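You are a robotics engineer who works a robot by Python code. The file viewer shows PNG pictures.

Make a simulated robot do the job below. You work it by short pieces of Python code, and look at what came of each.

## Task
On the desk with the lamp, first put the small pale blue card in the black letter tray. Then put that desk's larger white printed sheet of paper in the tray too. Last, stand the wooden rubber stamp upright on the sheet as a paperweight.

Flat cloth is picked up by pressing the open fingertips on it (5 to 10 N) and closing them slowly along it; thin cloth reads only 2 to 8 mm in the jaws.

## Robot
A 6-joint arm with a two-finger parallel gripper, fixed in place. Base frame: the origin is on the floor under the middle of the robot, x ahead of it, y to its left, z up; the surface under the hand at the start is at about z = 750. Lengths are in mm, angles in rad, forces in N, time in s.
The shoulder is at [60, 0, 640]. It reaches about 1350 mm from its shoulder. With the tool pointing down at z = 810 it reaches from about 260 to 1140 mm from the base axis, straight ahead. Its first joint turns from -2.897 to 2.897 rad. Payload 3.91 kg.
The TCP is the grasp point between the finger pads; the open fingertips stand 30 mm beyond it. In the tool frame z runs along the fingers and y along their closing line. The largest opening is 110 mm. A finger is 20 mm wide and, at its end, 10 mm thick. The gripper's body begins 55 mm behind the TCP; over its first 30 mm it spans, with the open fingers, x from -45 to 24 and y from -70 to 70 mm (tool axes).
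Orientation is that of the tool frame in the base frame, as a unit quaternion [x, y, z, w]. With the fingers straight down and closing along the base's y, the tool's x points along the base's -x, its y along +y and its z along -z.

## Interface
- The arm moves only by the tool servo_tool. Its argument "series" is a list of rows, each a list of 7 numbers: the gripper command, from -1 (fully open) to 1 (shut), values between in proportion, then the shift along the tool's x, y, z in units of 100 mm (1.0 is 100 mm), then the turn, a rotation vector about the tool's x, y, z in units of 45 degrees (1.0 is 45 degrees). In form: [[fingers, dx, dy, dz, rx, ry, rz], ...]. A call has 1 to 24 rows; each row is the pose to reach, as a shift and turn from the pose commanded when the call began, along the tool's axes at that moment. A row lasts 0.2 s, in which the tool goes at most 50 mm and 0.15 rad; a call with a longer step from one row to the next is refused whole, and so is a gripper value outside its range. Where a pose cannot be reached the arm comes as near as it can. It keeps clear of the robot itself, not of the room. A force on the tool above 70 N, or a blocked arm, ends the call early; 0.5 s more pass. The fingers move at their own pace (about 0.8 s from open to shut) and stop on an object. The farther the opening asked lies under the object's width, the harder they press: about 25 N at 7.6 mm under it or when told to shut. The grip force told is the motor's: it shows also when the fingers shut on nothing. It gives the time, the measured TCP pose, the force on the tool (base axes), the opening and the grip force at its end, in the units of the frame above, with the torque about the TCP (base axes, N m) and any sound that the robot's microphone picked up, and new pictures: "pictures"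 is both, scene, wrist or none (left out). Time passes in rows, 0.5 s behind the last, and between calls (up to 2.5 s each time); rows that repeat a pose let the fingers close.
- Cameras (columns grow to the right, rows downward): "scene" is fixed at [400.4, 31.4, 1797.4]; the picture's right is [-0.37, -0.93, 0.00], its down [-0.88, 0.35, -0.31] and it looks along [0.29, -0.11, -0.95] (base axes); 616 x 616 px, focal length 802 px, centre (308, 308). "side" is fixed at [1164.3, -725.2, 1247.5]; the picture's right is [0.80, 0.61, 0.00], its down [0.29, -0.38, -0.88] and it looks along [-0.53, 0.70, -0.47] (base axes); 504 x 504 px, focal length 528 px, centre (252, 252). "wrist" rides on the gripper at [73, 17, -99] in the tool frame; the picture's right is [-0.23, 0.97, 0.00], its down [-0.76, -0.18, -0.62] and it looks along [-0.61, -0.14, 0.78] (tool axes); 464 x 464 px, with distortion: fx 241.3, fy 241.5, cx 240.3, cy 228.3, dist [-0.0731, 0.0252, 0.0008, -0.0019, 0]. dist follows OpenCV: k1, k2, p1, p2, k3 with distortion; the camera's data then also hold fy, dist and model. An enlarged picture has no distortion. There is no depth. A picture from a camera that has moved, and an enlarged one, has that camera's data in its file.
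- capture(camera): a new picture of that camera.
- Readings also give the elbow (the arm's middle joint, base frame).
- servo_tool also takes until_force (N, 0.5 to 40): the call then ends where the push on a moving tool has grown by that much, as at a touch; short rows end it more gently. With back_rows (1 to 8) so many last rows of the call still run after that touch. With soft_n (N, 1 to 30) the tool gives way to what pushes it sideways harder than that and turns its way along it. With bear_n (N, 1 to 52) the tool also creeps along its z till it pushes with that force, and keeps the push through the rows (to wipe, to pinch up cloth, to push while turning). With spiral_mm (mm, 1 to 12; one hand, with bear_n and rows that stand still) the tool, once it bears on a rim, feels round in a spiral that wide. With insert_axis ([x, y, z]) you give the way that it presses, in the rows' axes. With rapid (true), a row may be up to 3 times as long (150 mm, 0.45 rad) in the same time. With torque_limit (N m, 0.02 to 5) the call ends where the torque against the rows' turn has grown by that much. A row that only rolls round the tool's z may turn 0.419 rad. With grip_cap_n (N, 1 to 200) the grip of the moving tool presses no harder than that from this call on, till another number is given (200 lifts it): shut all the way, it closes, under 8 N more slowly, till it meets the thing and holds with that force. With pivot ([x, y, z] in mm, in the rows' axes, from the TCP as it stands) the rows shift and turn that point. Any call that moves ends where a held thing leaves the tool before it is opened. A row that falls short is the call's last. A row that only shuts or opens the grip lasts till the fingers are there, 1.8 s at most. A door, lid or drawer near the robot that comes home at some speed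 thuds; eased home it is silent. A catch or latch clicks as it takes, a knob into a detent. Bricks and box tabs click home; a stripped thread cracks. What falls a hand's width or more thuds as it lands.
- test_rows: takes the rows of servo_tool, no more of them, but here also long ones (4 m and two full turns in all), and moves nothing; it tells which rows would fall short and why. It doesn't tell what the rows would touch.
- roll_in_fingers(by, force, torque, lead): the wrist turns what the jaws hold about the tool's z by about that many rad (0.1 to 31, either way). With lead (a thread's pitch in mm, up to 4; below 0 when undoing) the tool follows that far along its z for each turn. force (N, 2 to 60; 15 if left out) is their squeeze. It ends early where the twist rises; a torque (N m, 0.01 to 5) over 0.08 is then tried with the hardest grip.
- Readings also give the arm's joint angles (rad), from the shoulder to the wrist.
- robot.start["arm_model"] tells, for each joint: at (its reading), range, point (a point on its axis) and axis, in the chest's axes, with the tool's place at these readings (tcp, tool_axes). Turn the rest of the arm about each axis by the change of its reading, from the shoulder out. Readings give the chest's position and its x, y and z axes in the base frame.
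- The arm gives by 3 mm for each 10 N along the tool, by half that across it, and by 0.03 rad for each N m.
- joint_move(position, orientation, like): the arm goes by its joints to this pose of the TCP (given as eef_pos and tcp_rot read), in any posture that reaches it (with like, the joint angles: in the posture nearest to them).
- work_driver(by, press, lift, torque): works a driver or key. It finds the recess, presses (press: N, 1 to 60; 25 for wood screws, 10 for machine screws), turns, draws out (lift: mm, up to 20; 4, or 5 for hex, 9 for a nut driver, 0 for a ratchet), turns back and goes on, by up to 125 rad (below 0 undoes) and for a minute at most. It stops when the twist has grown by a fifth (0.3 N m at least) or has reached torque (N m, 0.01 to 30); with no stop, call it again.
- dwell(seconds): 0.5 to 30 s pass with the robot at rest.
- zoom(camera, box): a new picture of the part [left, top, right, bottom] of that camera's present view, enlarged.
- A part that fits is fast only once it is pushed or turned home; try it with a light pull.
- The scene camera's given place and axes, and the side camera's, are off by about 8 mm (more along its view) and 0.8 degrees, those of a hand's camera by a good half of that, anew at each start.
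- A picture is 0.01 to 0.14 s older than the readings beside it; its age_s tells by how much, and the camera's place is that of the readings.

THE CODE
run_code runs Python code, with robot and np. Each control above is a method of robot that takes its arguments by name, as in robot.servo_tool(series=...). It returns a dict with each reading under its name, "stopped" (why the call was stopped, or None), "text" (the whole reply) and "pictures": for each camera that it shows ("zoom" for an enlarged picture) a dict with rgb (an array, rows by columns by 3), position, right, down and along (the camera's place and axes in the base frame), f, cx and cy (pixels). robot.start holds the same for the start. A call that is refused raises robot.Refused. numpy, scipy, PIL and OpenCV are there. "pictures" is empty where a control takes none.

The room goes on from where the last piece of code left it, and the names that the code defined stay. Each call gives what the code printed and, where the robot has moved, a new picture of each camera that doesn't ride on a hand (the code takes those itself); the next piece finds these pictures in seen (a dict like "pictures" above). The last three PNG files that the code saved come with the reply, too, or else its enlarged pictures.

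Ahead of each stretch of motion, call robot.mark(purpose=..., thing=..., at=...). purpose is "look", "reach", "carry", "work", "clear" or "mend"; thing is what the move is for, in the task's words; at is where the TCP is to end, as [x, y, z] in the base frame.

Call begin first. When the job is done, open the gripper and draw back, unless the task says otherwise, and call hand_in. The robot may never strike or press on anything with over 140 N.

Request:
begin()

```text
The code runs in /workdir/runs/start0.
time: 0.0
eef_pos: [655.4, 395.2, 1095.8]
tcp_rot: [0.0, 1.0, 0.0, 0.002]
force: [0.8, -0.4, -1.0]
torque: [0.0, -0.05, -0.01]
width: 110.2
gripper_force: 0.1
joint angles: [-0.588, 0.208, 0.0, 1.278, -0.002, 1.651, 0.588]
elbow: [198.6, 91.3, 1212.0]
chest position: [62.0, 1.1, 639.2]
chest axes: [[1.0, 0.0, -0.0035], [0.0, 1.0, -0.0017], [0.0035, 0.0017, 1.0]]
at 0 s; pictures: scene, side
```

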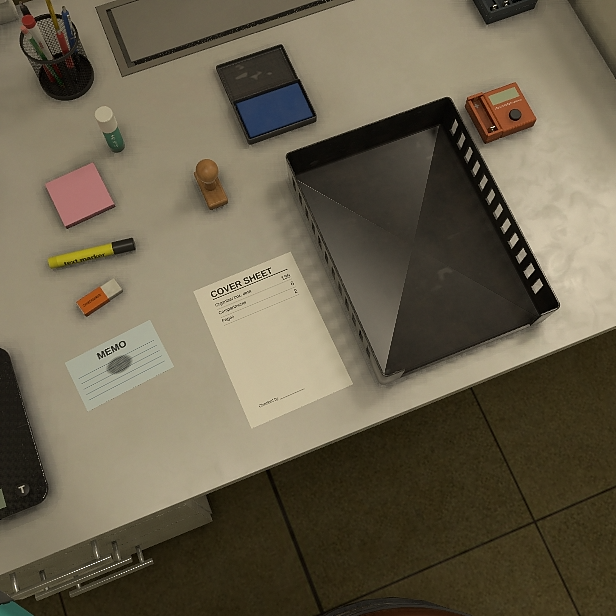

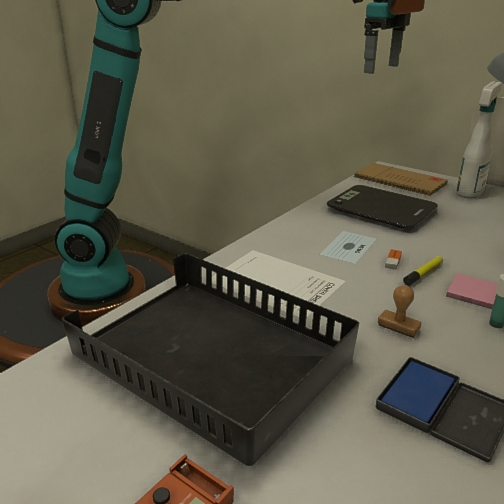

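```python
import numpy as np, cv2
from PIL import Image
print({k:v for k,v in robot.start.items() if k not in('pictures','text')})
for k,p in robot.start['pictures'].items():
    print(k,{a:b for a,b in p.items() if a!='rgb'})
w=robot.capture(camera='wrist')
p=w['pictures']['wrist']; print({a:b for a,b in p.items() if a!='rgb'})
W0=p
Image.fromarray(p['rgb']).resize((928,928),Image.LANCZOS).save('w0.png')
z=robot.zoom(camera='scene',box=[40,230,380,570]); Z1=z['pictures']['zoom']; print(Z1['rgb'].shape,{a:b for a,b in Z1.items() if a!='rgb'})
Image.fromarray(Z1['rgb']).save('z1.png')
z=robot.zoom(camera='side',box=[210,170,450,410]); Z2=z['pictures']['zoom']; print(Z2['rgb'].shape,{a:b for a,b in Z2.items() if a!='rgb'})
Image.fromarray(Z2['rgb']).save('z2.png')
```

```text
{'stopped': None, 'time': 0.0, 'eef_pos': [655.4, 395.2, 1095.8], 'tcp_rot': [0.0, 1.0, 0.0, 0.002], 'force': [0.8, -0.4, -1.0], 'torque': [0.0, -0.05, -0.01], 'width': 110.2, 'gripper_force': 0.1, 'joint angles': [-0.588, 0.208, 0.0, 1.278, -0.002, 1.651, 0.588], 'elbow': [198.6, 91.3, 1212.0], 'chest position': [62.0, 1.1, 639.2], 'chest axes': [[1.0, 0.0, -0.0035], [0.0, 1.0, -0.0017], [0.0035, 0.0017, 1.0]], 'arm_model': {'at': [-0.58818, 0.20839, 0.0, 1.27741, -0.00175, 1.65178, 0.58818], 'range': [[-2.86234, 2.86234], [-1.46608, 2.05949], [0.0, 0.0], [0.03491, 2.56563], [-2.86234, 2.86234], [-2.00713, 2.00713], [-3.00197, 3.00197]], 'point': [[-1.7, -0.8, -149.3], [-2.2, -1.1, 0.7], [27.8, 19.0, 174.9], [135.4, 91.1, 571.8], [277.1, 185.6, 633.4], [585.4, 391.3, 666.4], [586.0, 391.4, 596.4]], 'axis': [[0.0035, 0.0017, -1.0], [-0.5548, 0.832, -0.0005], [0.0, 0.0, 0.0], [-0.5548, 0.832, -0.0005], [0.8286, 0.5527, 0.0888], [-0.5547, 0.832, -0.0023], [0.0079, 0.0025, -1.0]], 'slides': [False, False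, False, False, False, False, False], 'tcp': [587.0, 391.8, 461.4], 'tool_axes': [[-1.0, 0.0002, -0.0079], [0.0002, 1.0, 0.0025], [0.0079, 0.0025, -1.0]]}}
scene {'position': array([ 400.4,   31.4, 1797.4]), 'right': array([-0.3696, -0.9292,  0.    ]), 'down': array([-0.8832,  0.3513, -0.3107]), 'along': array([ 0.2887, -0.1148, -0.9505]), 'f': 802.2, 'cx': 308.0, 'cy': 308.0, 'age_s': 0.073}
wrist {'position': array([ 580.5,  411.9, 1193.2]), 'right': array([0.2268, 0.9739, 0.0016]), 'down': array([ 0.7614, -0.1783,  0.6232]), 'along': array([ 0.6073, -0.1402, -0.7821]), 'f': 241.3, 'cx': 240.3, 'cy': 228.3, 'fy': 241.5, 'dist': array([-0.0731,  0.0252,  0.0008, -0.0019,  0.    ]), 'model': 'radial', 'age_s': 0.034}
side {'position': array([1164.3, -725.2, 1247.5]), 'right': array([0.7952, 0.6064, 0.    ]), 'down': array([ 0.288 , -0.3776, -0.8801]), 'along': array([-0.5337,  0.6998, -0.4749]), 'f': 527.7, 'cx': 252.0, 'cy': 252.0, 'age_s': 0.081}
{'position': array([ 580.5,  411.9, 1193.2]), 'right': array([0.2268, 0.9739, 0.0016]), 'down': array([ 0.7614, -0.1783,  0.6232]), 'along': array([ 0.6073, -0.1402, -0.7821]), 'f': 241.3, 'cx': 240.3, 'cy': 228.3, 'fy': 241.5, 'dist': array([-0.0731,  0.0252,  0.0008, -0.0019,  0.    ]), 'model': 'radial', 'age_s': 0.034}
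(616, 616, 3) {'position': array([ 400.4,   31.4, 1797.4]), 'right': array([-0.3696, -0.9292,  0.    ]), 'down': array([-0.8832,  0.3513, -0.3107]), 'along': array([ 0.2887, -0.1148, -0.9505]), 'f': 1453.4, 'cx': 485.6, 'cy': 141.3, 'age_s': 0.073}
(504, 504, 3) {'position': array([1164.3, -725.2, 1247.5]), 'right': array([0.7952, 0.6064, 0.    ]), 'down': array([ 0.288 , -0.3776, -0.8801]), 'along': array([-0.5337,  0.6998, -0.4749]), 'f': 1108.1, 'cx': 88.2, 'cy': 172.2, 'age_s': 0.081}
at 0 s; pictures: w0.png, z1.png, z2.png
```

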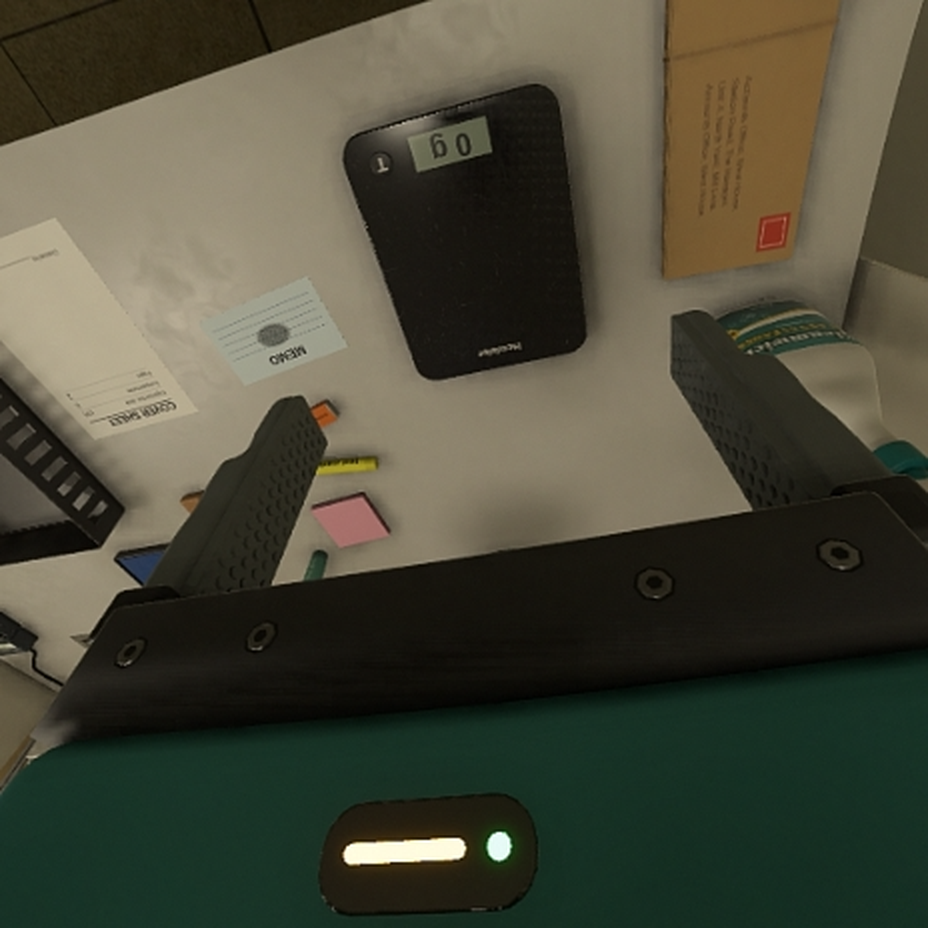

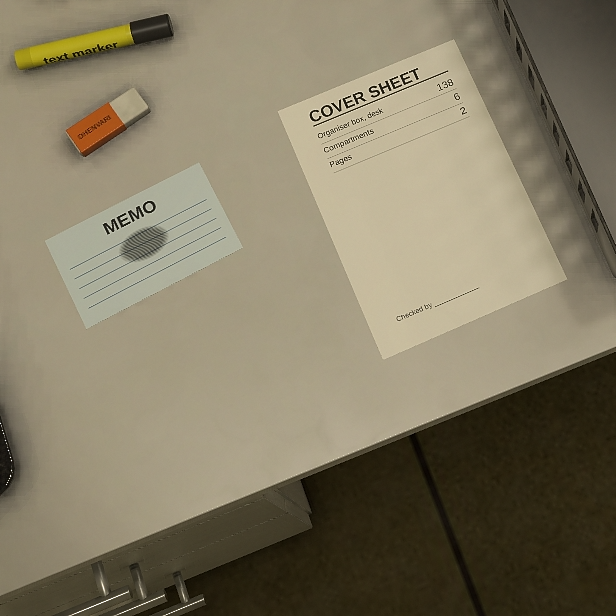

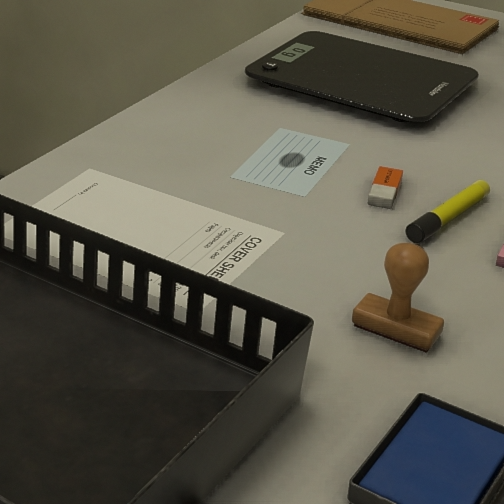

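```python
def ray(p,u,v):
    if 'dist' in p and p.get('dist') is not None:
        K=np.array([[p['f'],0,p['cx']],[0,p.get('fy',p['f']),p['cy']],[0,0,1.]])
        x,y=cv2.undistortPoints(np.array([[[u,v]]],float),K,np.array(p['dist'],float))[0,0]
    else:
        x=(u-p['cx'])/p['f']; y=(v-p['cy'])/p.get('fy',p['f'])
    d=np.array(p['along'])+x*np.array(p['right'])+y*np.array(p['down'])
    return np.array(p['position'],float), d/np.linalg.norm(d)
def onz(p,u,v,z=750):
    o,d=ray(p,u,v); return o+d*(z-o[2])/d[2]
def tri(obs):
    A=np.zeros((3,3));b=np.zeros(3)
    R=[ray(*o) for o in obs]
    for o,d in R:
        M=np.eye(3)-np.outer(d,d);A+=M;b+=M@o
    X=np.linalg.solve(A,b)
    return X,[round(float(np.linalg.norm(np.cross(X-o,d))),1) for o,d in R]
def proj(p,X):
    d=np.array(X,float)-p['position']; c=np.array([d@p['right'],d@p['down'],d@p['along']])
    if 'dist' in p and p.get('dist') is not None:
        K=np.array([[p['f'],0,p['cx']],[0,p.get('fy',p['f']),p['cy']],[0,0,1.]])
        return cv2.projectPoints(c.reshape(1,3),np.zeros(3),np.zeros(3),K,np.array(p['dist'],float))[0].ravel()
    return np.array([p['cx']+p['f']*c[0]/c[2],p['cy']+p.get('fy',p['f'])*c[1]/c[2]])
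np.set_printoptions(precision=1,suppress=True)
S0=robot.start['pictures']['scene'];D0=robot.start['pictures']['side']
cardZ1=[(45.5,240),(199.5,163),(242.5,247),(86,329)]
cardZ2=[(349.5,144),(305,195.5),(231,178),(282,128)]
cardW=[(346/2,344/2),(246/2,386/2),(202/2,321/2),(307/2,276.5/2)]
for a,b,c in zip(cardZ1,cardZ2,cardW):
    print('card',onz(Z1,*a),onz(Z2,*b),onz(W0,*c),tri([(Z1,*a),(Z2,*b),(W0,*c)]))
for a in [(277.5,110.5),(455,39.5),(567,279),(384,359)]: print('sheet',onz(Z1,*a))
print('sheet side',onz(Z2,285,233),onz(Z2,92,169))
print('sheet wrist',onz(W0,199/2,412/2),onz(W0,96/2,439/2),onz(W0,55/2,218/2))
for a in [(0,592),(300,470),(616,347)]: print('edge',onz(Z1,*a))
for a in [(0,146),(250,66),(450,3)]: print('edge w',onz(W0,a[0]/2,a[1]/2))
for a in [(0,374),(200,255),(380,161)]: print('edge s',onz(D0,*a))
z=robot.zoom(camera='scene',box=[270,70,590,390]); Z3=z['pictures']['zoom']
Image.fromarray(Z3['rgb']).save('z3.png')
z=robot.zoom(camera='side',box=[50,200,370,500]); Z4=z['pictures']['zoom']
Image.fromarray(Z4['rgb']).save('z4.png')
z=robot.zoom(camera='scene',box=[60,310,180,430]); Z5=z['pictures']['zoom']
Image.fromarray(Z5['rgb']).save('z5.png')
```

```text
card [767.6 236.7 750. ] [775.6 212.  750. ] [754.3 234.5 750. ] (array([765.1, 234. , 740. ]), [7.0, 2.2, 7.7])
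card [782.3 111.8 750. ] [789.1  92.  750. ] [773.9 111.1 750. ] (array([781.3, 108.7, 742.1]), [5.2, 2.0, 4.9])
card [708.5 102.6 750. ] [718.5  79.9 750. ] [697.3 105.9 750. ] (array([706.2, 100.6, 739.1]), [5.9, 2.0, 6.5])
card [692.5 228.1 750. ] [704.9 203.4 750. ] [682.8 225.6 750. ] (array([691.2, 225.7, 740. ]), [5.6, 3.3, 7.5])
sheet [800.2  43.4 750. ]
sheet [ 804.5 -103.8  750. ]
sheet [ 597.4 -111.4  750. ]
sheet [591.9  34.3 750. ]
sheet side [806.1  22.9 750. ] [604.2  15.2 750. ]
sheet wrist [791.2  41.8 750. ] [ 795.2 -102.2  750. ] [581.4  32.8 750. ]
edge [538.8 336.2 750. ]
edge [540.1 116.9 750. ]
edge [ 537.9 -124.9  750. ]
edge w [526.9  30.9 750. ]
edge w [529.  251.4 750. ]
edge w [529.9 403.3 750. ]
edge s [ 543.2 -488.4  750. ]
edge s [531.5 -63.9 750. ]
edge s [563.1 678.9 750. ]
at 0 s; pictures: z3.png, z4.png, z5.png
```

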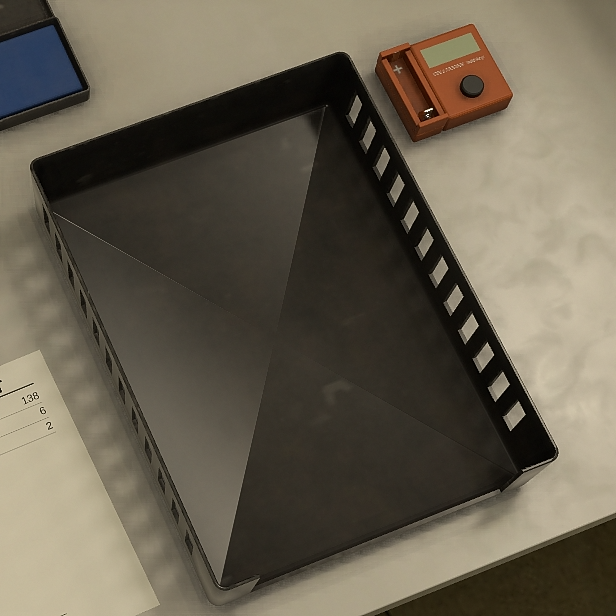

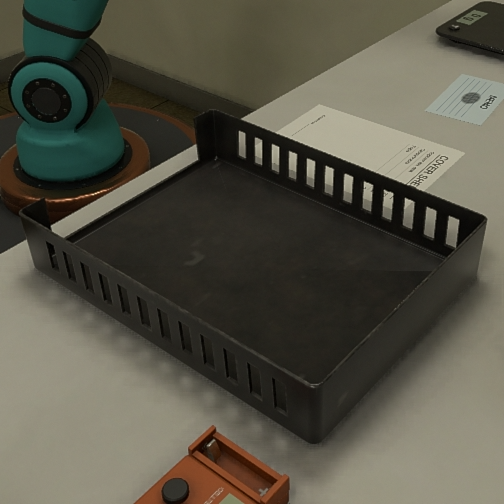

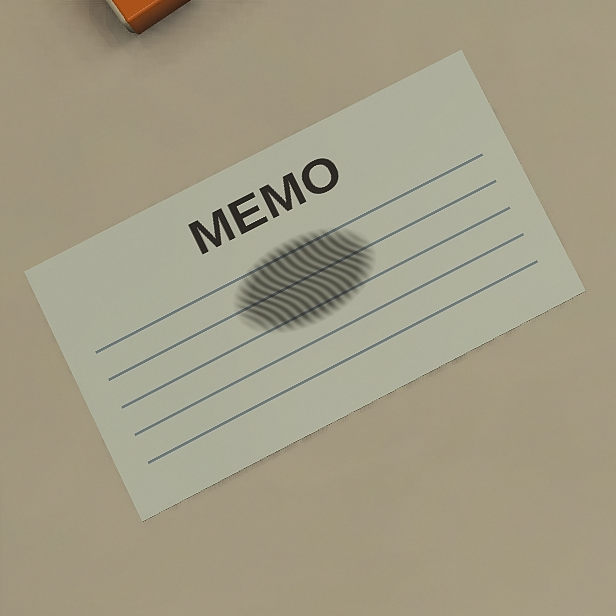

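```python
from scipy.spatial.transform import Rotation as Rot, Slerp
from scipy.optimize import least_squares
AM=robot.start['arm_model']; CP=np.array(robot.start['chest position']); CA=np.array(robot.start['chest axes']).T
def fk(q,full=False):
    R=np.eye(3);t=np.zeros(3);pts=[]
    for i in range(7):
        a=np.array(AM['axis'][i],float);p=np.array(AM['point'][i],float)
        pts.append(CP+CA@(R@p+t))
        if np.linalg.norm(a)<.5: continue
        Ri=Rot.from_rotvec(a/np.linalg.norm(a)*(q[i]-AM['at'][i])).as_matrix()
        t=t+R@(p-Ri@p);R=R@Ri
    P=CP+CA@(R@np.array(AM['tcp'])+t); Rt=CA@R@np.array(AM['tool_axes']).T
    return (P,Rt,pts) if full else (P,Rt)
IDX=[0,1,3,4,5,6]
def ik(P,R,q0):
    q0=np.array(q0,float)
    def f(x):
        q=q0.copy();q[IDX]=x;p,r=fk(q)
        return np.r_[(p-P)/200,Rot.from_matrix(r@R.T).as_rotvec()]
    s=least_squares(f,q0[IDX]);q=q0.copy();q[IDX]=s.x
    return q,np.linalg.norm(s.fun)
Q0=np.array(robot.start['joint angles']);print(fk(Q0))
def Rpose(az,pitch,up=1):
    # tool z at azimuth az, pitched down by pitch; tool y up (up=1) or down (-1)
    a,p=np.radians([az,pitch])
    z=np.array([np.cos(p)*np.cos(a),np.cos(p)*np.sin(a),-np.sin(p)])
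    y=up*np.array([np.sin(p)*np.cos(a),np.sin(p)*np.sin(a),np.cos(p)])
    return np.c_[np.cross(y,z),y,z]
np.set_printoptions(precision=2,suppress=True)
for up in(1,-1):
    R0=Rot.from_quat(robot.start['tcp_rot']).as_matrix()
    q=Q0
    Ra=Rpose(0,90,up)
    sl=Slerp([0,1],Rot.from_matrix([R0,Ra]))
    for s in np.linspace(0,1,6): q,e=ik(np.array([655,395,1095])*(1-s)+s*np.array([560,220,772]),sl(s).as_matrix(),q)
    print(up,'down',q,e)
    for s in np.linspace(0,1,8):
        R=Rpose(-28*min(1,2*s),90-82*s,up); q,e=ik(np.array([560-35*s,220,742])-30*R[:,2],R,q)
        print('  ',q,round(e,3))
# things
print('tray top (tri)')
for a,b in [((31,163),(488,217)),((345,52),(316,388)),((558,456),(21,208)),((218,591),(207,109))]:
    print(tri([(Z3,*a),(Z4,*b)]))
print('tray floor scene',[onz(Z3,*a,743) for a in[(56,214),(326,104),(520,474),(222,584)]])
print('lip',[onz(Z3,*a,750) for a in[(255,590),(499,491)]])
print('scale',[onz(S0,*a,755) for a in[(8,352),(47,490),(35,505)]],[onz(W0,a[0]/2,a[1]/2,755) for a in[(345,145),(420,375),(555,90),(586,345)]])
print('eraser',[onz(S0,*a,745) for a in[(86,316),(123,293)]])
print('stamp top',tri([(S0,206,168),(D0,403,293)]))
```

```text
(array([ 650.6,  393.5, 1097.8]), array([[-1.,  0.,  0.],
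       [ 0.,  1.,  0.],
       [-0.,  0., -1.]]))
1 down [-0.41  0.02  0.    2.11 -0.    1.    1.99] 3.123445657856379e-09
   [-0.41  0.02  0.    2.11 -0.    1.    1.99] 0.0
   [-0.47 -0.05  0.    2.2  -0.16  0.83  2.28] 0.0
   [-0.55 -0.09  0.    2.27 -0.46  0.73  2.71] 0.0
   [-0.65 -0.09  0.    2.32 -0.82  0.76  3.21] 0.0
   [-0.74 -0.06  0.    2.37 -1.11  0.88  3.57] 0.0
   [-0.81 -0.03  0.    2.43 -1.35  1.    3.82] 0.0
   [-0.87  0.02  0.    2.48 -1.53  1.17  4.02] 0.0
   [-0.9   0.1   0.    2.52 -1.66  1.36  4.18] 0.0
-1 down [-0.41  0.02  0.    2.11 -0.    1.   -1.16] 3.0731267901146858e-09
   [-0.41  0.02  0.    2.11 -0.    1.   -1.16] 0.0
   [-0.47 -0.04  0.    2.2  -0.16  0.83 -0.86] 0.0
   [-0.55 -0.09  0.    2.27 -0.46  0.73 -0.43] 0.0
   [-0.65 -0.09  0.    2.32 -0.82  0.76  0.06] 0.0
   [-0.74 -0.06  0.    2.37 -1.11  0.88  0.43] 0.0
   [-0.81 -0.03  0.    2.43 -1.35  1.    0.68] 0.0
   [-0.87  0.02  0.    2.48 -1.53  1.17  0.88] 0.0
   [-0.9   0.1   0.    2.52 -1.66  1.36  1.04] 0.0
tray top (tri)
(array([ 917.57, -144.38,  806.07]), [3.2, 3.2])
(array([ 916.93, -395.02,  805.69]), [5.0, 5.0])
(array([ 579.07, -394.52,  810.33]), [3.5, 3.5])
(array([ 576.43, -147.71,  805.5 ]), [6.7, 6.7])
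tray floor scene [array([ 906.24, -155.74,  743.  ]), array([ 916.92, -385.29,  743.  ]), array([ 591.3 , -388.77,  743.  ]), array([ 596.06, -158.44,  743.  ])]
lip [array([ 582.37, -176.77,  750.  ]), array([ 584.21, -366.42,  750.  ])]
scale [array([808.16, 302.86, 755.  ]), array([613.35, 304.23, 755.  ]), array([600.99, 323.46, 755.  ])] [array([593.01, 301.11, 755.  ]), array([802.43, 297.13, 755.  ]), array([595.06, 466.28, 755.  ]), array([807.3 , 466.77, 755.  ])]
eraser [array([822.17, 192.36, 745.  ]), array([835.37, 134.91, 745.  ])]
stamp top (array([936.91, -35.06, 806.8 ]), [5.0, 5.0])
at 0 s; pictures: none, as the robot has not moved
```

```python
from scipy.interpolate import CubicSpline, PchipInterpolator
from scipy.spatial.transform import RotationSpline
ST={'r':robot.start}
def pose(r=None):
    r=r or ST['r']; return np.array(r['eef_pos'],float),Rot.from_quat(r['tcp_rot']).as_matrix()
def gcmd(w): return float(np.clip(1-2*w/110,-1,1))
def row(P0,R0,P,R,g):
    return [float(g)]+list(map(float,R0.T@(np.array(P)-P0)/100))+list(map(float,Rot.from_matrix(R0.T@R).as_rotvec()/(np.pi/4)))
def plan(keys,g0,v=42,w=0.13,start=None,nmin=2,ramp=2.0):
    # keys: [(P,R,g)], smooth path through them; gives list of (P,R,g) per row
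    P0,R0=start or pose()
    Ps=np.array([P0]+[k[0] for k in keys],float);Rs=Rot.from_matrix([R0]+[k[1] for k in keys]);G=[g0]+[k[2] for k in keys]
    d=[max(np.linalg.norm(Ps[i+1]-Ps[i])/v,(Rs[i].inv()*Rs[i+1]).magnitude()/w,.05) for i in range(len(keys))]
    u=np.r_[0,np.cumsum(d)]
    fp=PchipInterpolator(u,Ps)
    rv=(Rs[0].inv()*Rs).as_rotvec(); fr=PchipInterpolator(u,rv)
    uu=np.linspace(0,u[-1],600);PP=fp(uu);RR=Rs[0]*Rot.from_rotvec(fr(uu))
    c=np.maximum(np.linalg.norm(np.diff(PP,axis=0),axis=1)/v,(RR[:-1].inv()*RR[1:]).magnitude()/w)+1e-6
    c=np.r_[0,np.cumsum(c)];L=c[-1]
    n=max(nmin,int(np.ceil(L+ramp)))
    t=np.arange(n)+.5;sp=np.minimum(1,np.minimum(t,n-t)/ramp);s=np.cumsum(sp)/sp.sum()*L
    ui=np.interp(s,c,uu)
    return [(fp(x),(Rs[0]*Rot.from_rotvec(fr(x))).as_matrix(),float(np.interp(x,u,G))) for x in ui]
def rows(path,start=None):
    P0,R0=start or pose(); return [row(P0,R0,*p) for p in path]
def show(r):
    print({k:r[k] for k in r if k not in('pictures','text','chest position','chest axes','arm_model')})
def run(path,**kw):
    r=robot.servo_tool(series=rows(path),**kw);ST['r']=r;ST['g']=path[-1][2];show(r);return r
def joints(path,q=None):
    q=np.array(q if q is not None else ST['r']['joint angles'],float);out=[]
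    for P,R,g in path:
        q,e=ik(P,R,q);out.append(q)
    return np.array(out)
def save(p,name,s=1):
    im=Image.fromarray(p['rgb'])
    if s!=1: im=im.resize((int(im.width*s),int(im.height*s)),Image.LANCZOS)
    im.save(name)
AZ=-30
Rd=Rpose(AZ,90,-1)
path=plan([(np.array([748,169,800.]),Rd,gcmd(7))],-1)
print(len(path),robot.test_rows(series=rows(path))['text'])
# check the later pinch pose too
Rg=Rpose(AZ,1,-1)
chk=[path[-1],(np.array([560,215,772.]),Rd,0)]+[(np.array([500,228,760.])-30*Rpose(AZ,p,-1)[:,2],Rpose(AZ,p,-1),0) for p in(60,30)]+[(np.array([490,236,742.])-30*Rg[:,2],Rg,0),(np.array([526,215,742.])-30*Rg[:,2],Rg,0)]
print(robot.test_rows(series=rows(chk))['text']);print(joints(chk))
```

```text
12 every row is in reach
every row is in reach
[[-0.24  0.26  0.    1.76 -0.    1.12 -0.81]
 [-0.41  0.02  0.    2.12 -0.    1.   -0.64]
 [-0.7  -0.14  0.    2.3  -0.65  0.89  0.05]
 [-0.9  -0.07  0.    2.43 -1.28  1.11  0.68]
 [-1.    0.16  0.    2.53 -1.61  1.53  1.12]
 [-0.9   0.16  0.    2.52 -1.69  1.49  1.12]]
at 0 s; pictures: scene, side
```

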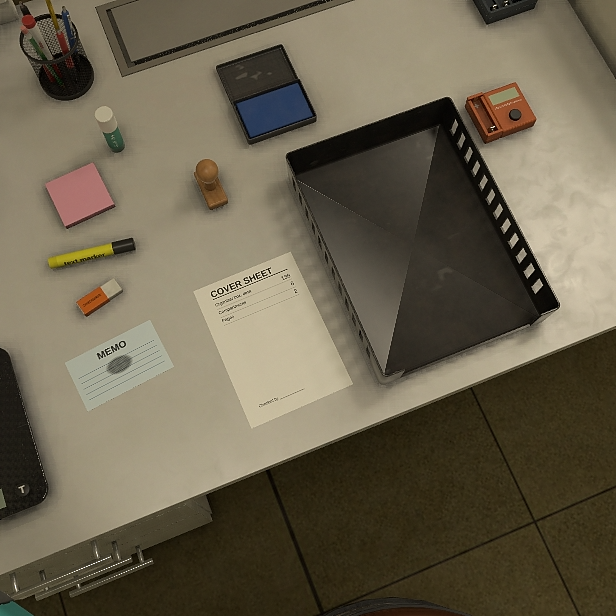

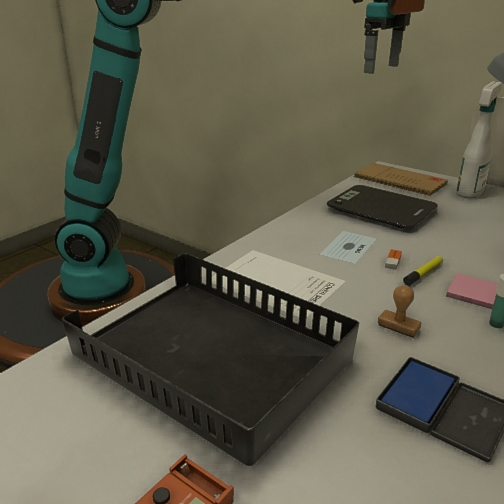

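```python
robot.mark(purpose='reach',thing='small pale blue card',at=[748,169,772])
path=plan([(np.array([748,169,797.]),Rd,gcmd(7))],-1)
r=run(path)
W1=robot.capture(camera='wrist')['pictures']['wrist'];save(W1,'w1.png',2)
Z6=robot.zoom(camera='side',box=[270,90,450,270])['pictures']['zoom'];save(Z6,'z6.png')
```

```text
{'stopped': None, 'time': 4.0, 'eef_pos': [745.4, 169.2, 798.3], 'tcp_rot': [-0.502, 0.865, -0.002, -0.002], 'force': [-0.4, 0.1, 0.4], 'torque': [-0.01, 0.0, 0.0], 'width': 8.2, 'gripper_force': 0.1, 'joint angles': [-0.244, 0.248, 0.0, 1.775, -0.005, 1.117, -0.805], 'elbow': [243.4, 45.0, 1202.3], "joints allow a turn about the tool's z of": [3.665, -2.094]}
at 4 s; pictures: scene, side, w1.png, z6.png
```

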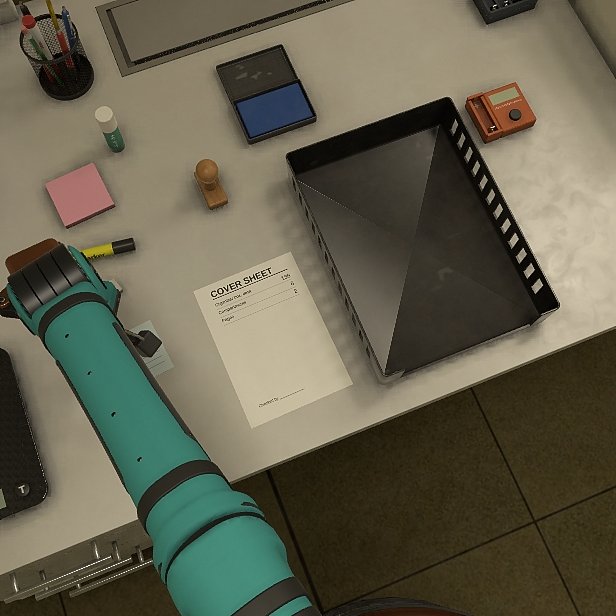

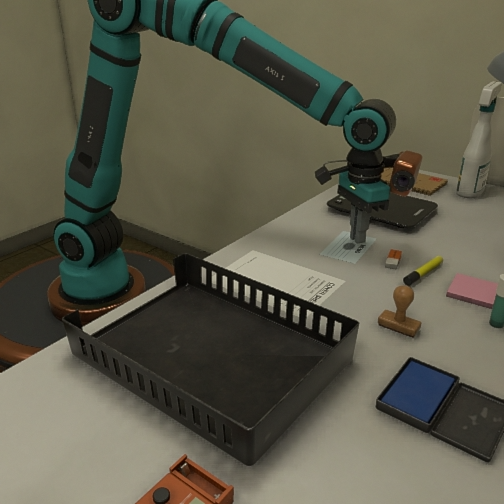

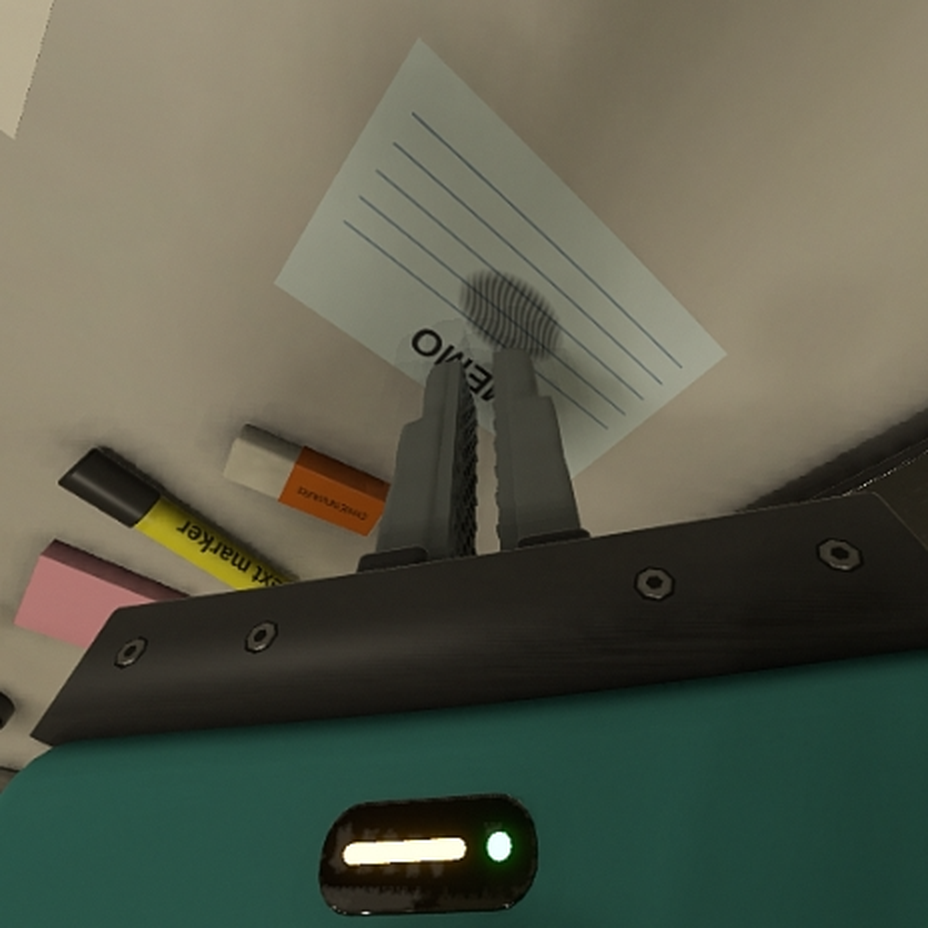

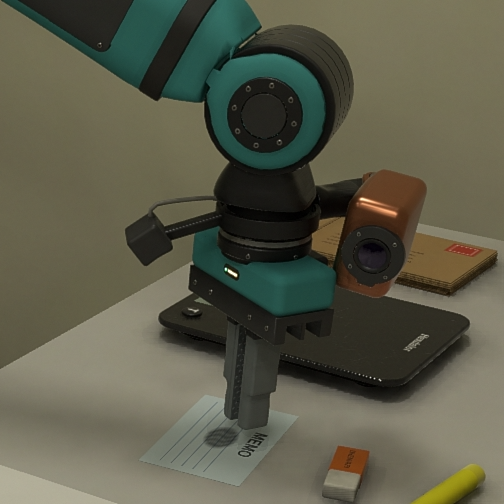

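```python
Z7=robot.zoom(camera='scene',box=[0,220,180,400])['pictures']['zoom'];save(Z7,'z7.png',1.5)
Z8=robot.zoom(camera='side',box=[305,135,435,265])['pictures']['zoom'];save(Z8,'z8.png',1.8)
cardW1=[None,(274.5/2,283.5/2),(419.5/2,37/2),(728/2,353/2)]
for a,b in zip(cardW,cardW1):
    if b: print(tri([(W0,*a),(W1,*b)]),onz(W1,*b,742),onz(W1,*b,746))
print(onz(W1,7,69.5,742))
```

```text
(array([777.25, 106.7 , 744.02]), [0.7, 0.7]) [779.11 106.47 742.  ] [776.94 106.69 746.  ]
(array([699.9 ,  96.11, 736.4 ]), [1.0, 1.0]) [698.8   96.38 742.  ] [698.69  96.85 746.  ]
(array([682.63, 225.08, 749.03]), [0.4, 0.4]) [681.7  230.16 742.  ] [682.03 227.2  746.  ]
[797.15  32.95 742.  ]
at 4 s; pictures: z7.png, z8.png
```

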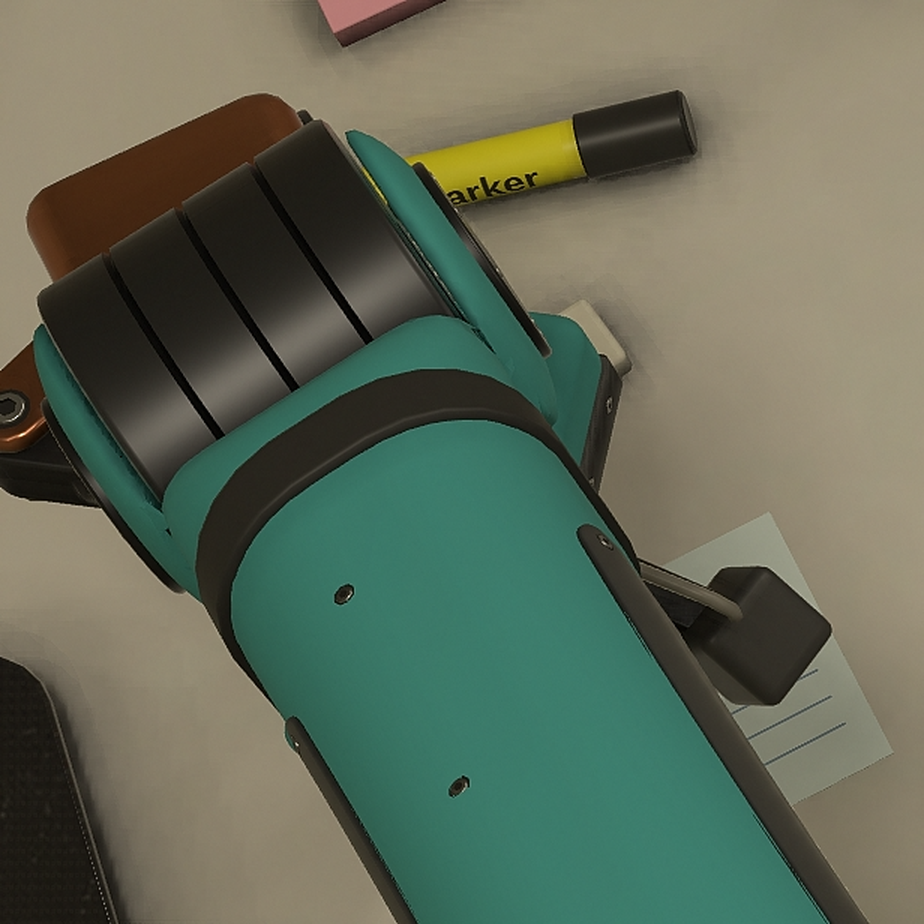

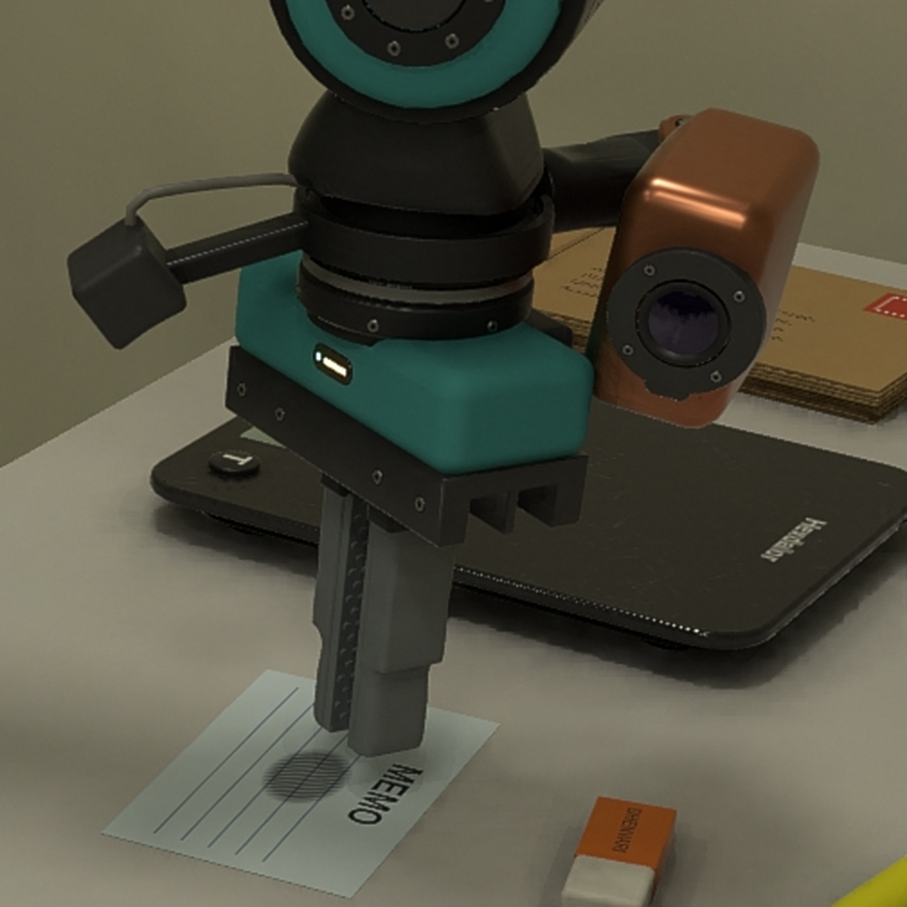

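```python
P1,R1=pose()
pts=[]
for a,b in [((275,100),(742,212)),((35,205),(812,140)),((10,407),(680,122))]:
    X,e=tri([(Z7,a[0]/1.5,a[1]/1.5),(Z8,b[0]/1.8,b[1]/1.8)]);print(X,e,'tool',R1.T@(X-P1));pts.append(X)
X,e=tri([(Z7,765/1.5,635/1.5),(Z8,125/1.8,283/1.8)]);print('cam',X,e,R1.T@(X-P1))
# lower corner: on vertical below the near top corner
for zz in (880,870,860,850,840):
    print(zz,proj(Z8,[pts[0][0],pts[0][1],zz])*1.8)
print('tip proj side',proj(Z8,P1+30*R1[:,2])*1.8)
im=Image.fromarray(D0['rgb']).crop((340,0,450,90)).resize((880,720),Image.LANCZOS);im.save('c.png')
Ps,Rs=pose(robot.start)
for X in pts:
    t=R1.T@(X-P1);t2=t.copy();t2[2]=-85
    print(proj(D0,Ps+Rs@t),proj(D0,Ps+Rs@t2))
```

```text
[845.01 169.11 937.01] [3.6, 3.6] tool [ -48.58  -86.74 -138.85]
[839.68 225.94 940.05] [2.7, 2.7] tool [ -95.26  -53.91 -142.2 ]
[797.22 244.31 932.82] [4.3, 4.3] tool [ -90.18   -7.93 -135.01]
cam [698.53 109.27 901.7 ] [1.8, 1.8] [  75.85   10.81 -103.  ]
880 [724.13 413.59]
870 [718.81 448.78]
860 [713.53 483.62]
850 [708.31 518.13]
840 [703.13 552.3 ]
tip proj side [345.15 691.42]
[392.85 -24.96] [389.35   7.11]
[424.33 -27.11] [419.76   7.07]
[430.27 -23.05] [426.27   5.74]
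at 4 s; pictures: c.png
```

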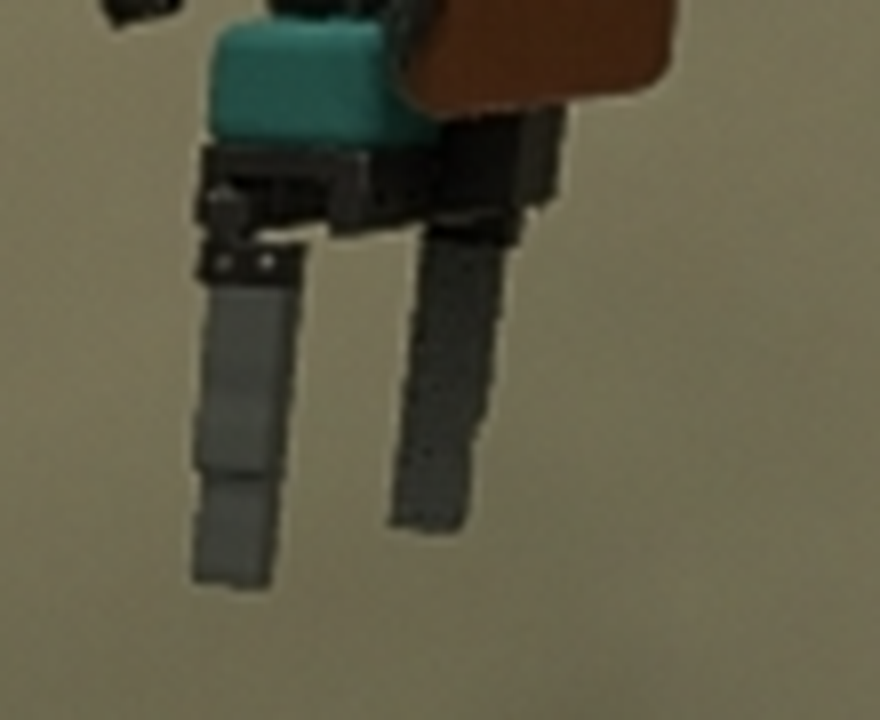

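```python
P,R=pose()
zs=[793,788,784]+list(np.arange(782.5,764,-1.5))
path=[(np.array([745,169,z]),Rd,gcmd(7)) for z in zs]
r=run(path,until_force=3)
```

```text
{'stopped': "stopped in row 7: the force on the tool changed by as much as was asked; the commanded pose now lies on the row's line, as far along as the tool got", 'time': 5.8, 'eef_pos': [746.0, 166.9, 781.6], 'tcp_rot': [-0.499, 0.867, 0.001, 0.001], 'force': [-0.5, 0.2, 1.7], 'torque': [0.0, -0.02, 0.01], 'width': 6.0, 'gripper_force': 0.0, 'joint angles': [-0.241, 0.255, 0.0, 1.796, 0.002, 1.084, -0.803], 'elbow': [245.7, 48.0, 1203.4], "joints allow a turn about the tool's z of": [3.665, -2.094], 'stopped in row 7': "the force on the tool changed by as much as was asked; the commanded pose now lies on the row's line, as far along as the tool got"}
at 6 s; pictures: scene, side
```

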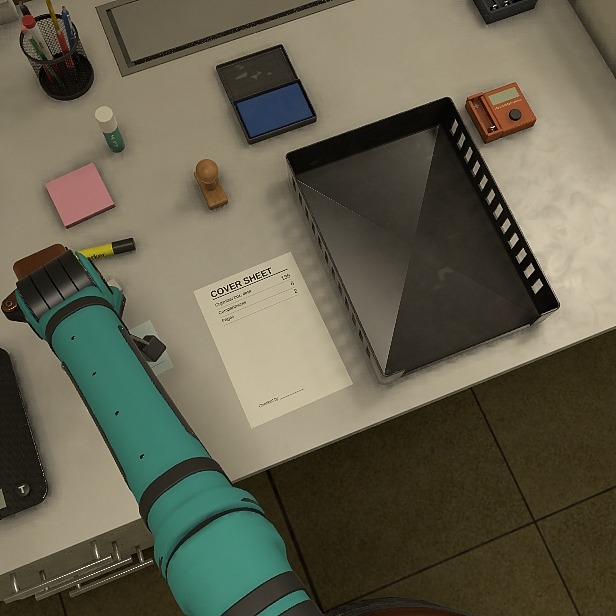

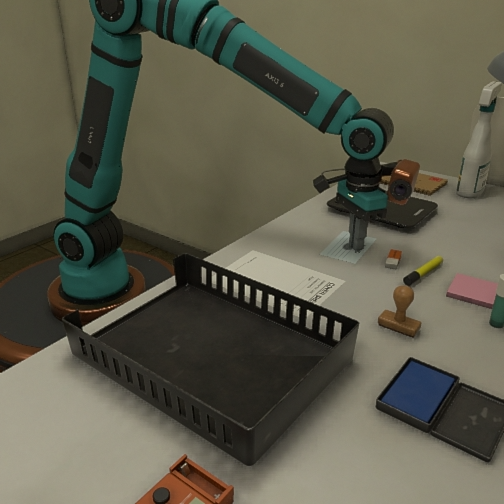

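```python
rT=ST['r']
W2=robot.capture(camera='wrist')['pictures']['wrist']
Z9=robot.zoom(camera='side',box=[310,205,394,289])['pictures']['zoom'];save(Z9,'z9.png',1.8)
P,R=pose()
im=cv2.resize(W2['rgb'],None,fx=2,fy=2,interpolation=cv2.INTER_LANCZOS4)
for x in(10,-10):
    for y in(-13,-3,3,13):
        u=proj(W2,P+R@np.array([x,y,30]));cv2.circle(im,(int(u[0]*2+.5),int(u[1]*2+.5)),2,(255,0,0),-1)
Image.fromarray(im).save('w2.png')
Z10=robot.zoom(camera='wrist',box=[190,130,300,240])['pictures']['zoom'];save(Z10,'z10.png',2)
print({a:b for a,b in Z10.items() if a!='rgb'})
print(proj(Z9,P+30*R[:,2])*1.8)
```

```text
{'position': array([693.1, 113.1, 879.6]), 'right': array([-0.73,  0.69,  0.  ]), 'down': array([0.54, 0.57, 0.62]), 'along': array([ 0.43,  0.45, -0.78]), 'f': 1001.6, 'cx': 211.2, 'cy': 415.2, 'age_s': 0.023}
[470.18 397.57]
at 6 s; pictures: z9.png, w2.png, z10.png
```

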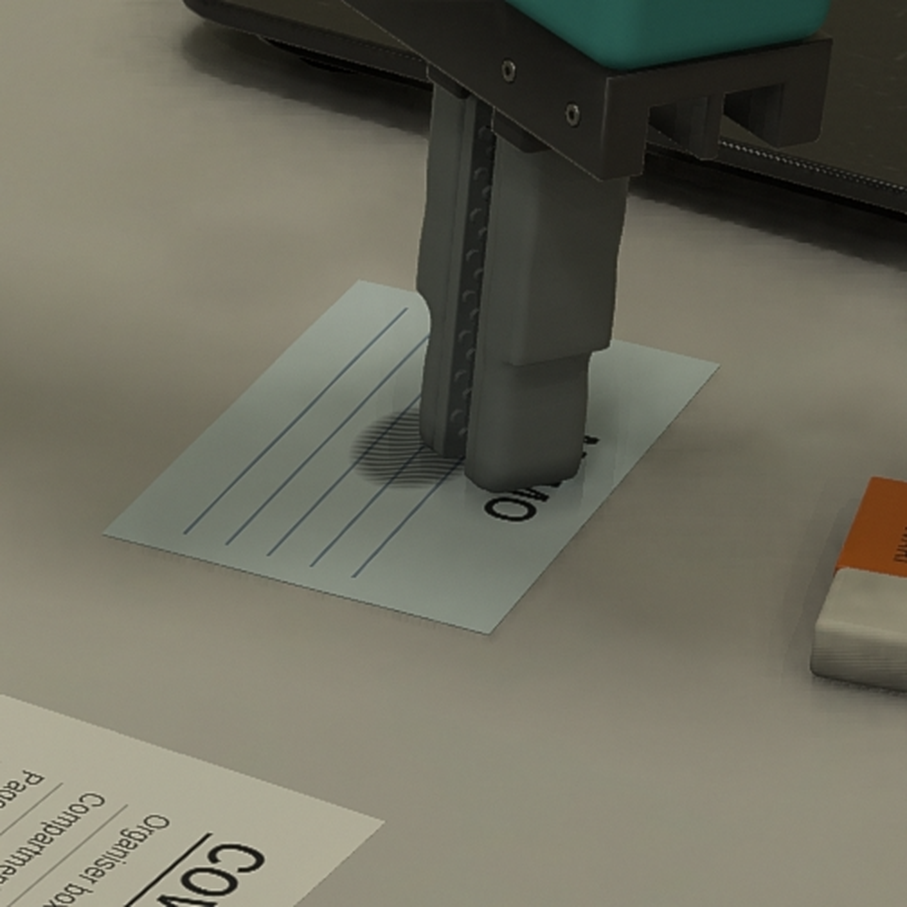

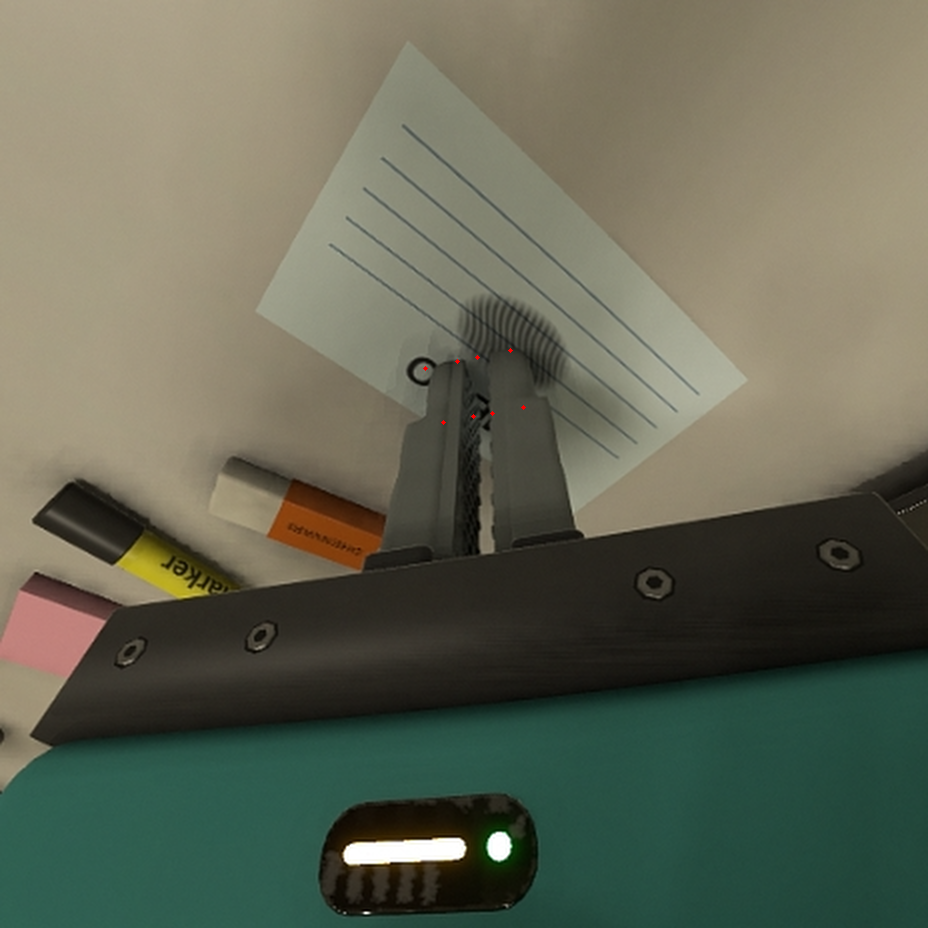

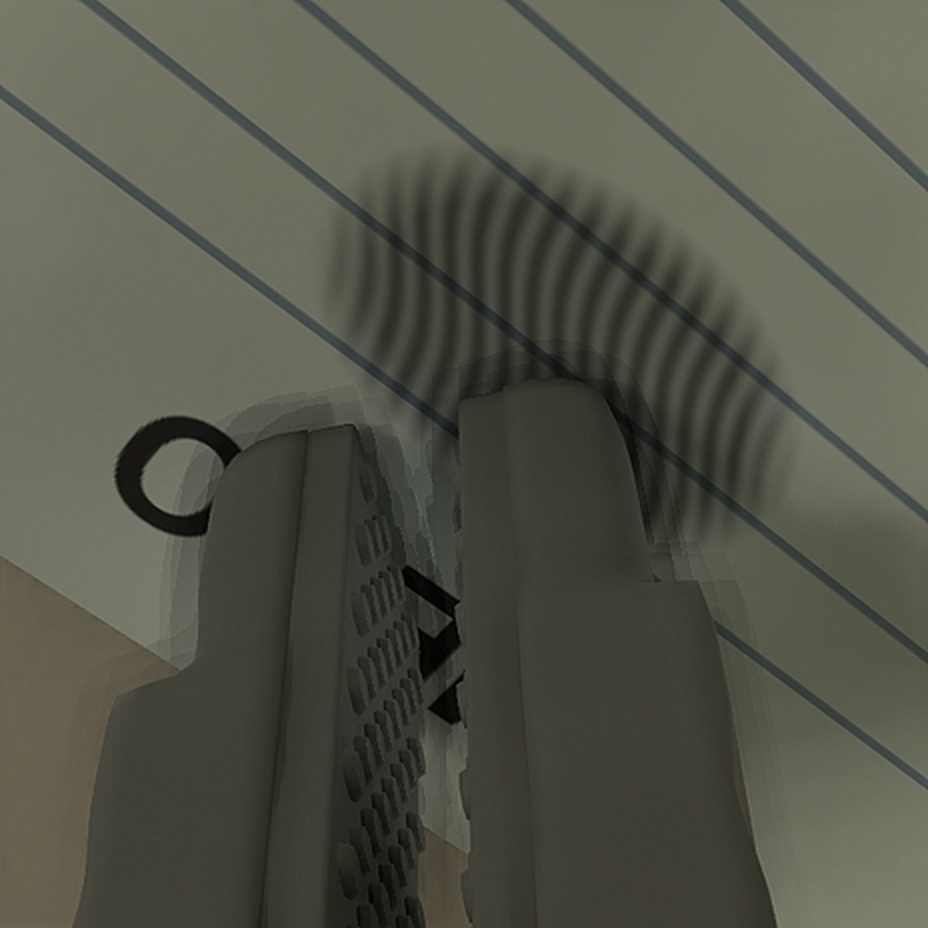

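```python
def camof(p):
    if np.allclose(p['position'],S0['position'],atol=.2): return 0
    if np.allclose(p['position'],D0['position'],atol=.2): return 1
    return 2
CAL=np.zeros((3,6))
def fix(p,cal=None):
    c=(CAL if cal is None else cal)[camof(p)]
    A=np.c_[p['right'],p['down'],p['along']];B=A@Rot.from_rotvec(np.radians(c[3:])).as_matrix()
    q=dict(p);q['position']=p['position']+A@c[:3];q['right'],q['down'],q['along']=B.T;return q
def px(u,v,s): return ((u+.5)/s-.5,(v+.5)/s-.5)
def rect(c):  # far-left, far-right, near-right, near-left
    x,y,t,a,b=c;e=np.array([np.cos(t),np.sin(t)]);f=np.array([-e[1],e[0]])
    return [np.array([x,y])+i*a/2*e+j*b/2*f for i,j in((1,1),(1,-1),(-1,-1),(-1,1))]
OB=[]  # (pic,uv,obj,corner,sigma)
for i in range(4):
    OB+=[(Z1,cardZ1[i],'c0',i,.7),(Z2,cardZ2[i],'c0',i,1),(W0,px(cardW[i][0]*2,cardW[i][1]*2,2),'c0',i,.8)]
    OB+=[(Z5,[(24,271.5),(462,50),(585,291.5),(142.5,521.5)][i],'c0',i,1.5),(Z9,px(*[(720,364.5),(489,633.5),(103,534),(360,279.5)][i],1.8),'c0',i,1.5)]
    OB+=[(Z1,[(277.5,110.5),(455,39.5),(567,279),(384,359)][i],'s0',i,.7)]
    if i:
        OB+=[(W1,px(cardW1[i][0]*2,cardW1[i][1]*2,2),'c0',i,1.5),(W2,px(*[None,(255.5,310.5),(408,40.5),(748,380)][i],2),'c0',i,1)]
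OB+=[(Z2,(285,233),'s0',0,1),(Z2,(92,169),'s0',3,1),(W0,px(199,412,2),'s0',0,.8),(W0,px(96,439,2),'s0',1,.8),(W0,px(55,218,2),'s0',3,.8),(W1,px(14,139,2),'s0',0,2),(Z9,px(386,821,1.8),'s0',0,1.5)]
P,R=pose(rT)
FX=[(Z10,px(355,427,2),P+R@np.array([10,-3,30]),3),(Z10,px(460,398,2),P+R@np.array([10,3,30]),3),(Z9,px(446,457,1.8),P+R@np.array([10,3,30]),5),
    (Z7,px(765,635,1.5),P1+R1@np.array([78,18,-106]),20)]
ED=[(Z1,a,1) for a in[(0,592),(300,470),(616,347)]]+[(W0,px(*a,2),1) for a in[(0,146),(250,66),(450,3)]]+[(D0,(0,374),1),(D0,(200,255),1.5)]
OBJ={'c0':[735,168,.12],'s0':[695,-37,.03]}
def solve():
    names=list(OBJ)
    def un(x):
        o={n:x[25+3*i:28+3*i] for i,n in enumerate(names)};return x[:18].reshape(3,6),x[18],x[19:21],x[21:23],x[23:25],o
    def f(x):
        cal,zd,cs,ss,ed,o=un(x);r=[]
        r+=list((cal/np.array([[6,6,10,.6,.6,.6]]*2+[[3,3,5,.4,.4,.4]])).ravel());r.append((zd-751)/.7)
        for p,uv,n,i,s in OB:
            c=rect(np.r_[o[n],cs if n[0]=='c' else ss])[i];r+=list((proj(fix(p,cal),[c[0],c[1],zd])-uv)/s)
        for p,uv,X,s in FX: r+=list((proj(fix(p,cal),X)-uv)/s)
        for p,uv,s in ED:
            X=onz(fix(p,cal),*uv,zd);r.append((X[0]-ed[0]-ed[1]*(X[1]-200)/1000)/(1.5*s))
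        return np.array(r)
    s=least_squares(f,np.r_[CAL.ravel(),751,76,127,210,148,535,0,np.ravel([OBJ[n] for n in names])],loss='soft_l1')
    cal,zd,cs,ss,ed,o=un(s.x);CAL[:]=cal
    for n in names: OBJ[n]=o[n]
    print('cal',cal,'\nzd',zd,'card',cs,'sheet',ss,'edge',ed,o,'rms',np.sqrt(np.mean(s.fun**2)))
    return zd,cs,ss,ed,s
zd,cs,ss,ed,s=solve()
print(np.round(s.fun[19:],1))
print(rect(np.r_[OBJ['c0'],cs]))
```

```text
cal [[-0.15  2.3  -2.33 -0.05  0.4  -0.15]
 [ 1.36 -4.12 -1.99  0.36 -0.37 -0.15]
 [-2.37 -0.81  1.3  -0.61 -0.09 -0.03]] 
zd 750.726014393715 card [ 75.13 125.97] sheet [207.75 146.55] edge [532.47   3.39] {'c0': array([730.81, 164.03,   0.12]), 's0': array([692.23, -40.04,   0.04])} rms 1.0368772703957232
[-0.8  1.   0.3  0.2  1.3  1.2  0.4 -0.2 -0.3 -0.2  1.2  0.4 -0.4 -0.6
 -0.   1.1 -0.4 -0.8 -0.2  0.  -0.1  0.  -0.7 -0.7  0.6 -0.8 -0.   0.3
  0.5  1.  -0.6 -0.9 -2.2  1.2  0.2 -0.2  0.8 -0.3  0.3 -0.1  0.1 -0.4
  0.1  0.1  0.6 -0.2 -2.  -0.2  0.2 -0.3 -0.2 -0.3  0.3  0.1 -0.9  0.3
 -0.2 -0.2 -0.1  0.6  0.1  0.  -0.8 -0.2 -0.1 -0.9 -0.3 -0.1  0.4  0.7
 -0.2 -0.6  0.3 -0.   1.  -1.2 -2.5  0.7  0.   0.5 -0.7  0.6 -0.5  1.
  0.3 -0.9  0.1  0.5  0.2 -8.3]
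[array([760.24, 231.21]), array([775.93, 106.22]), array([701.38,  96.86]), array([685.69, 221.84])]
at 6 s; pictures: none, as the robot has not moved
```

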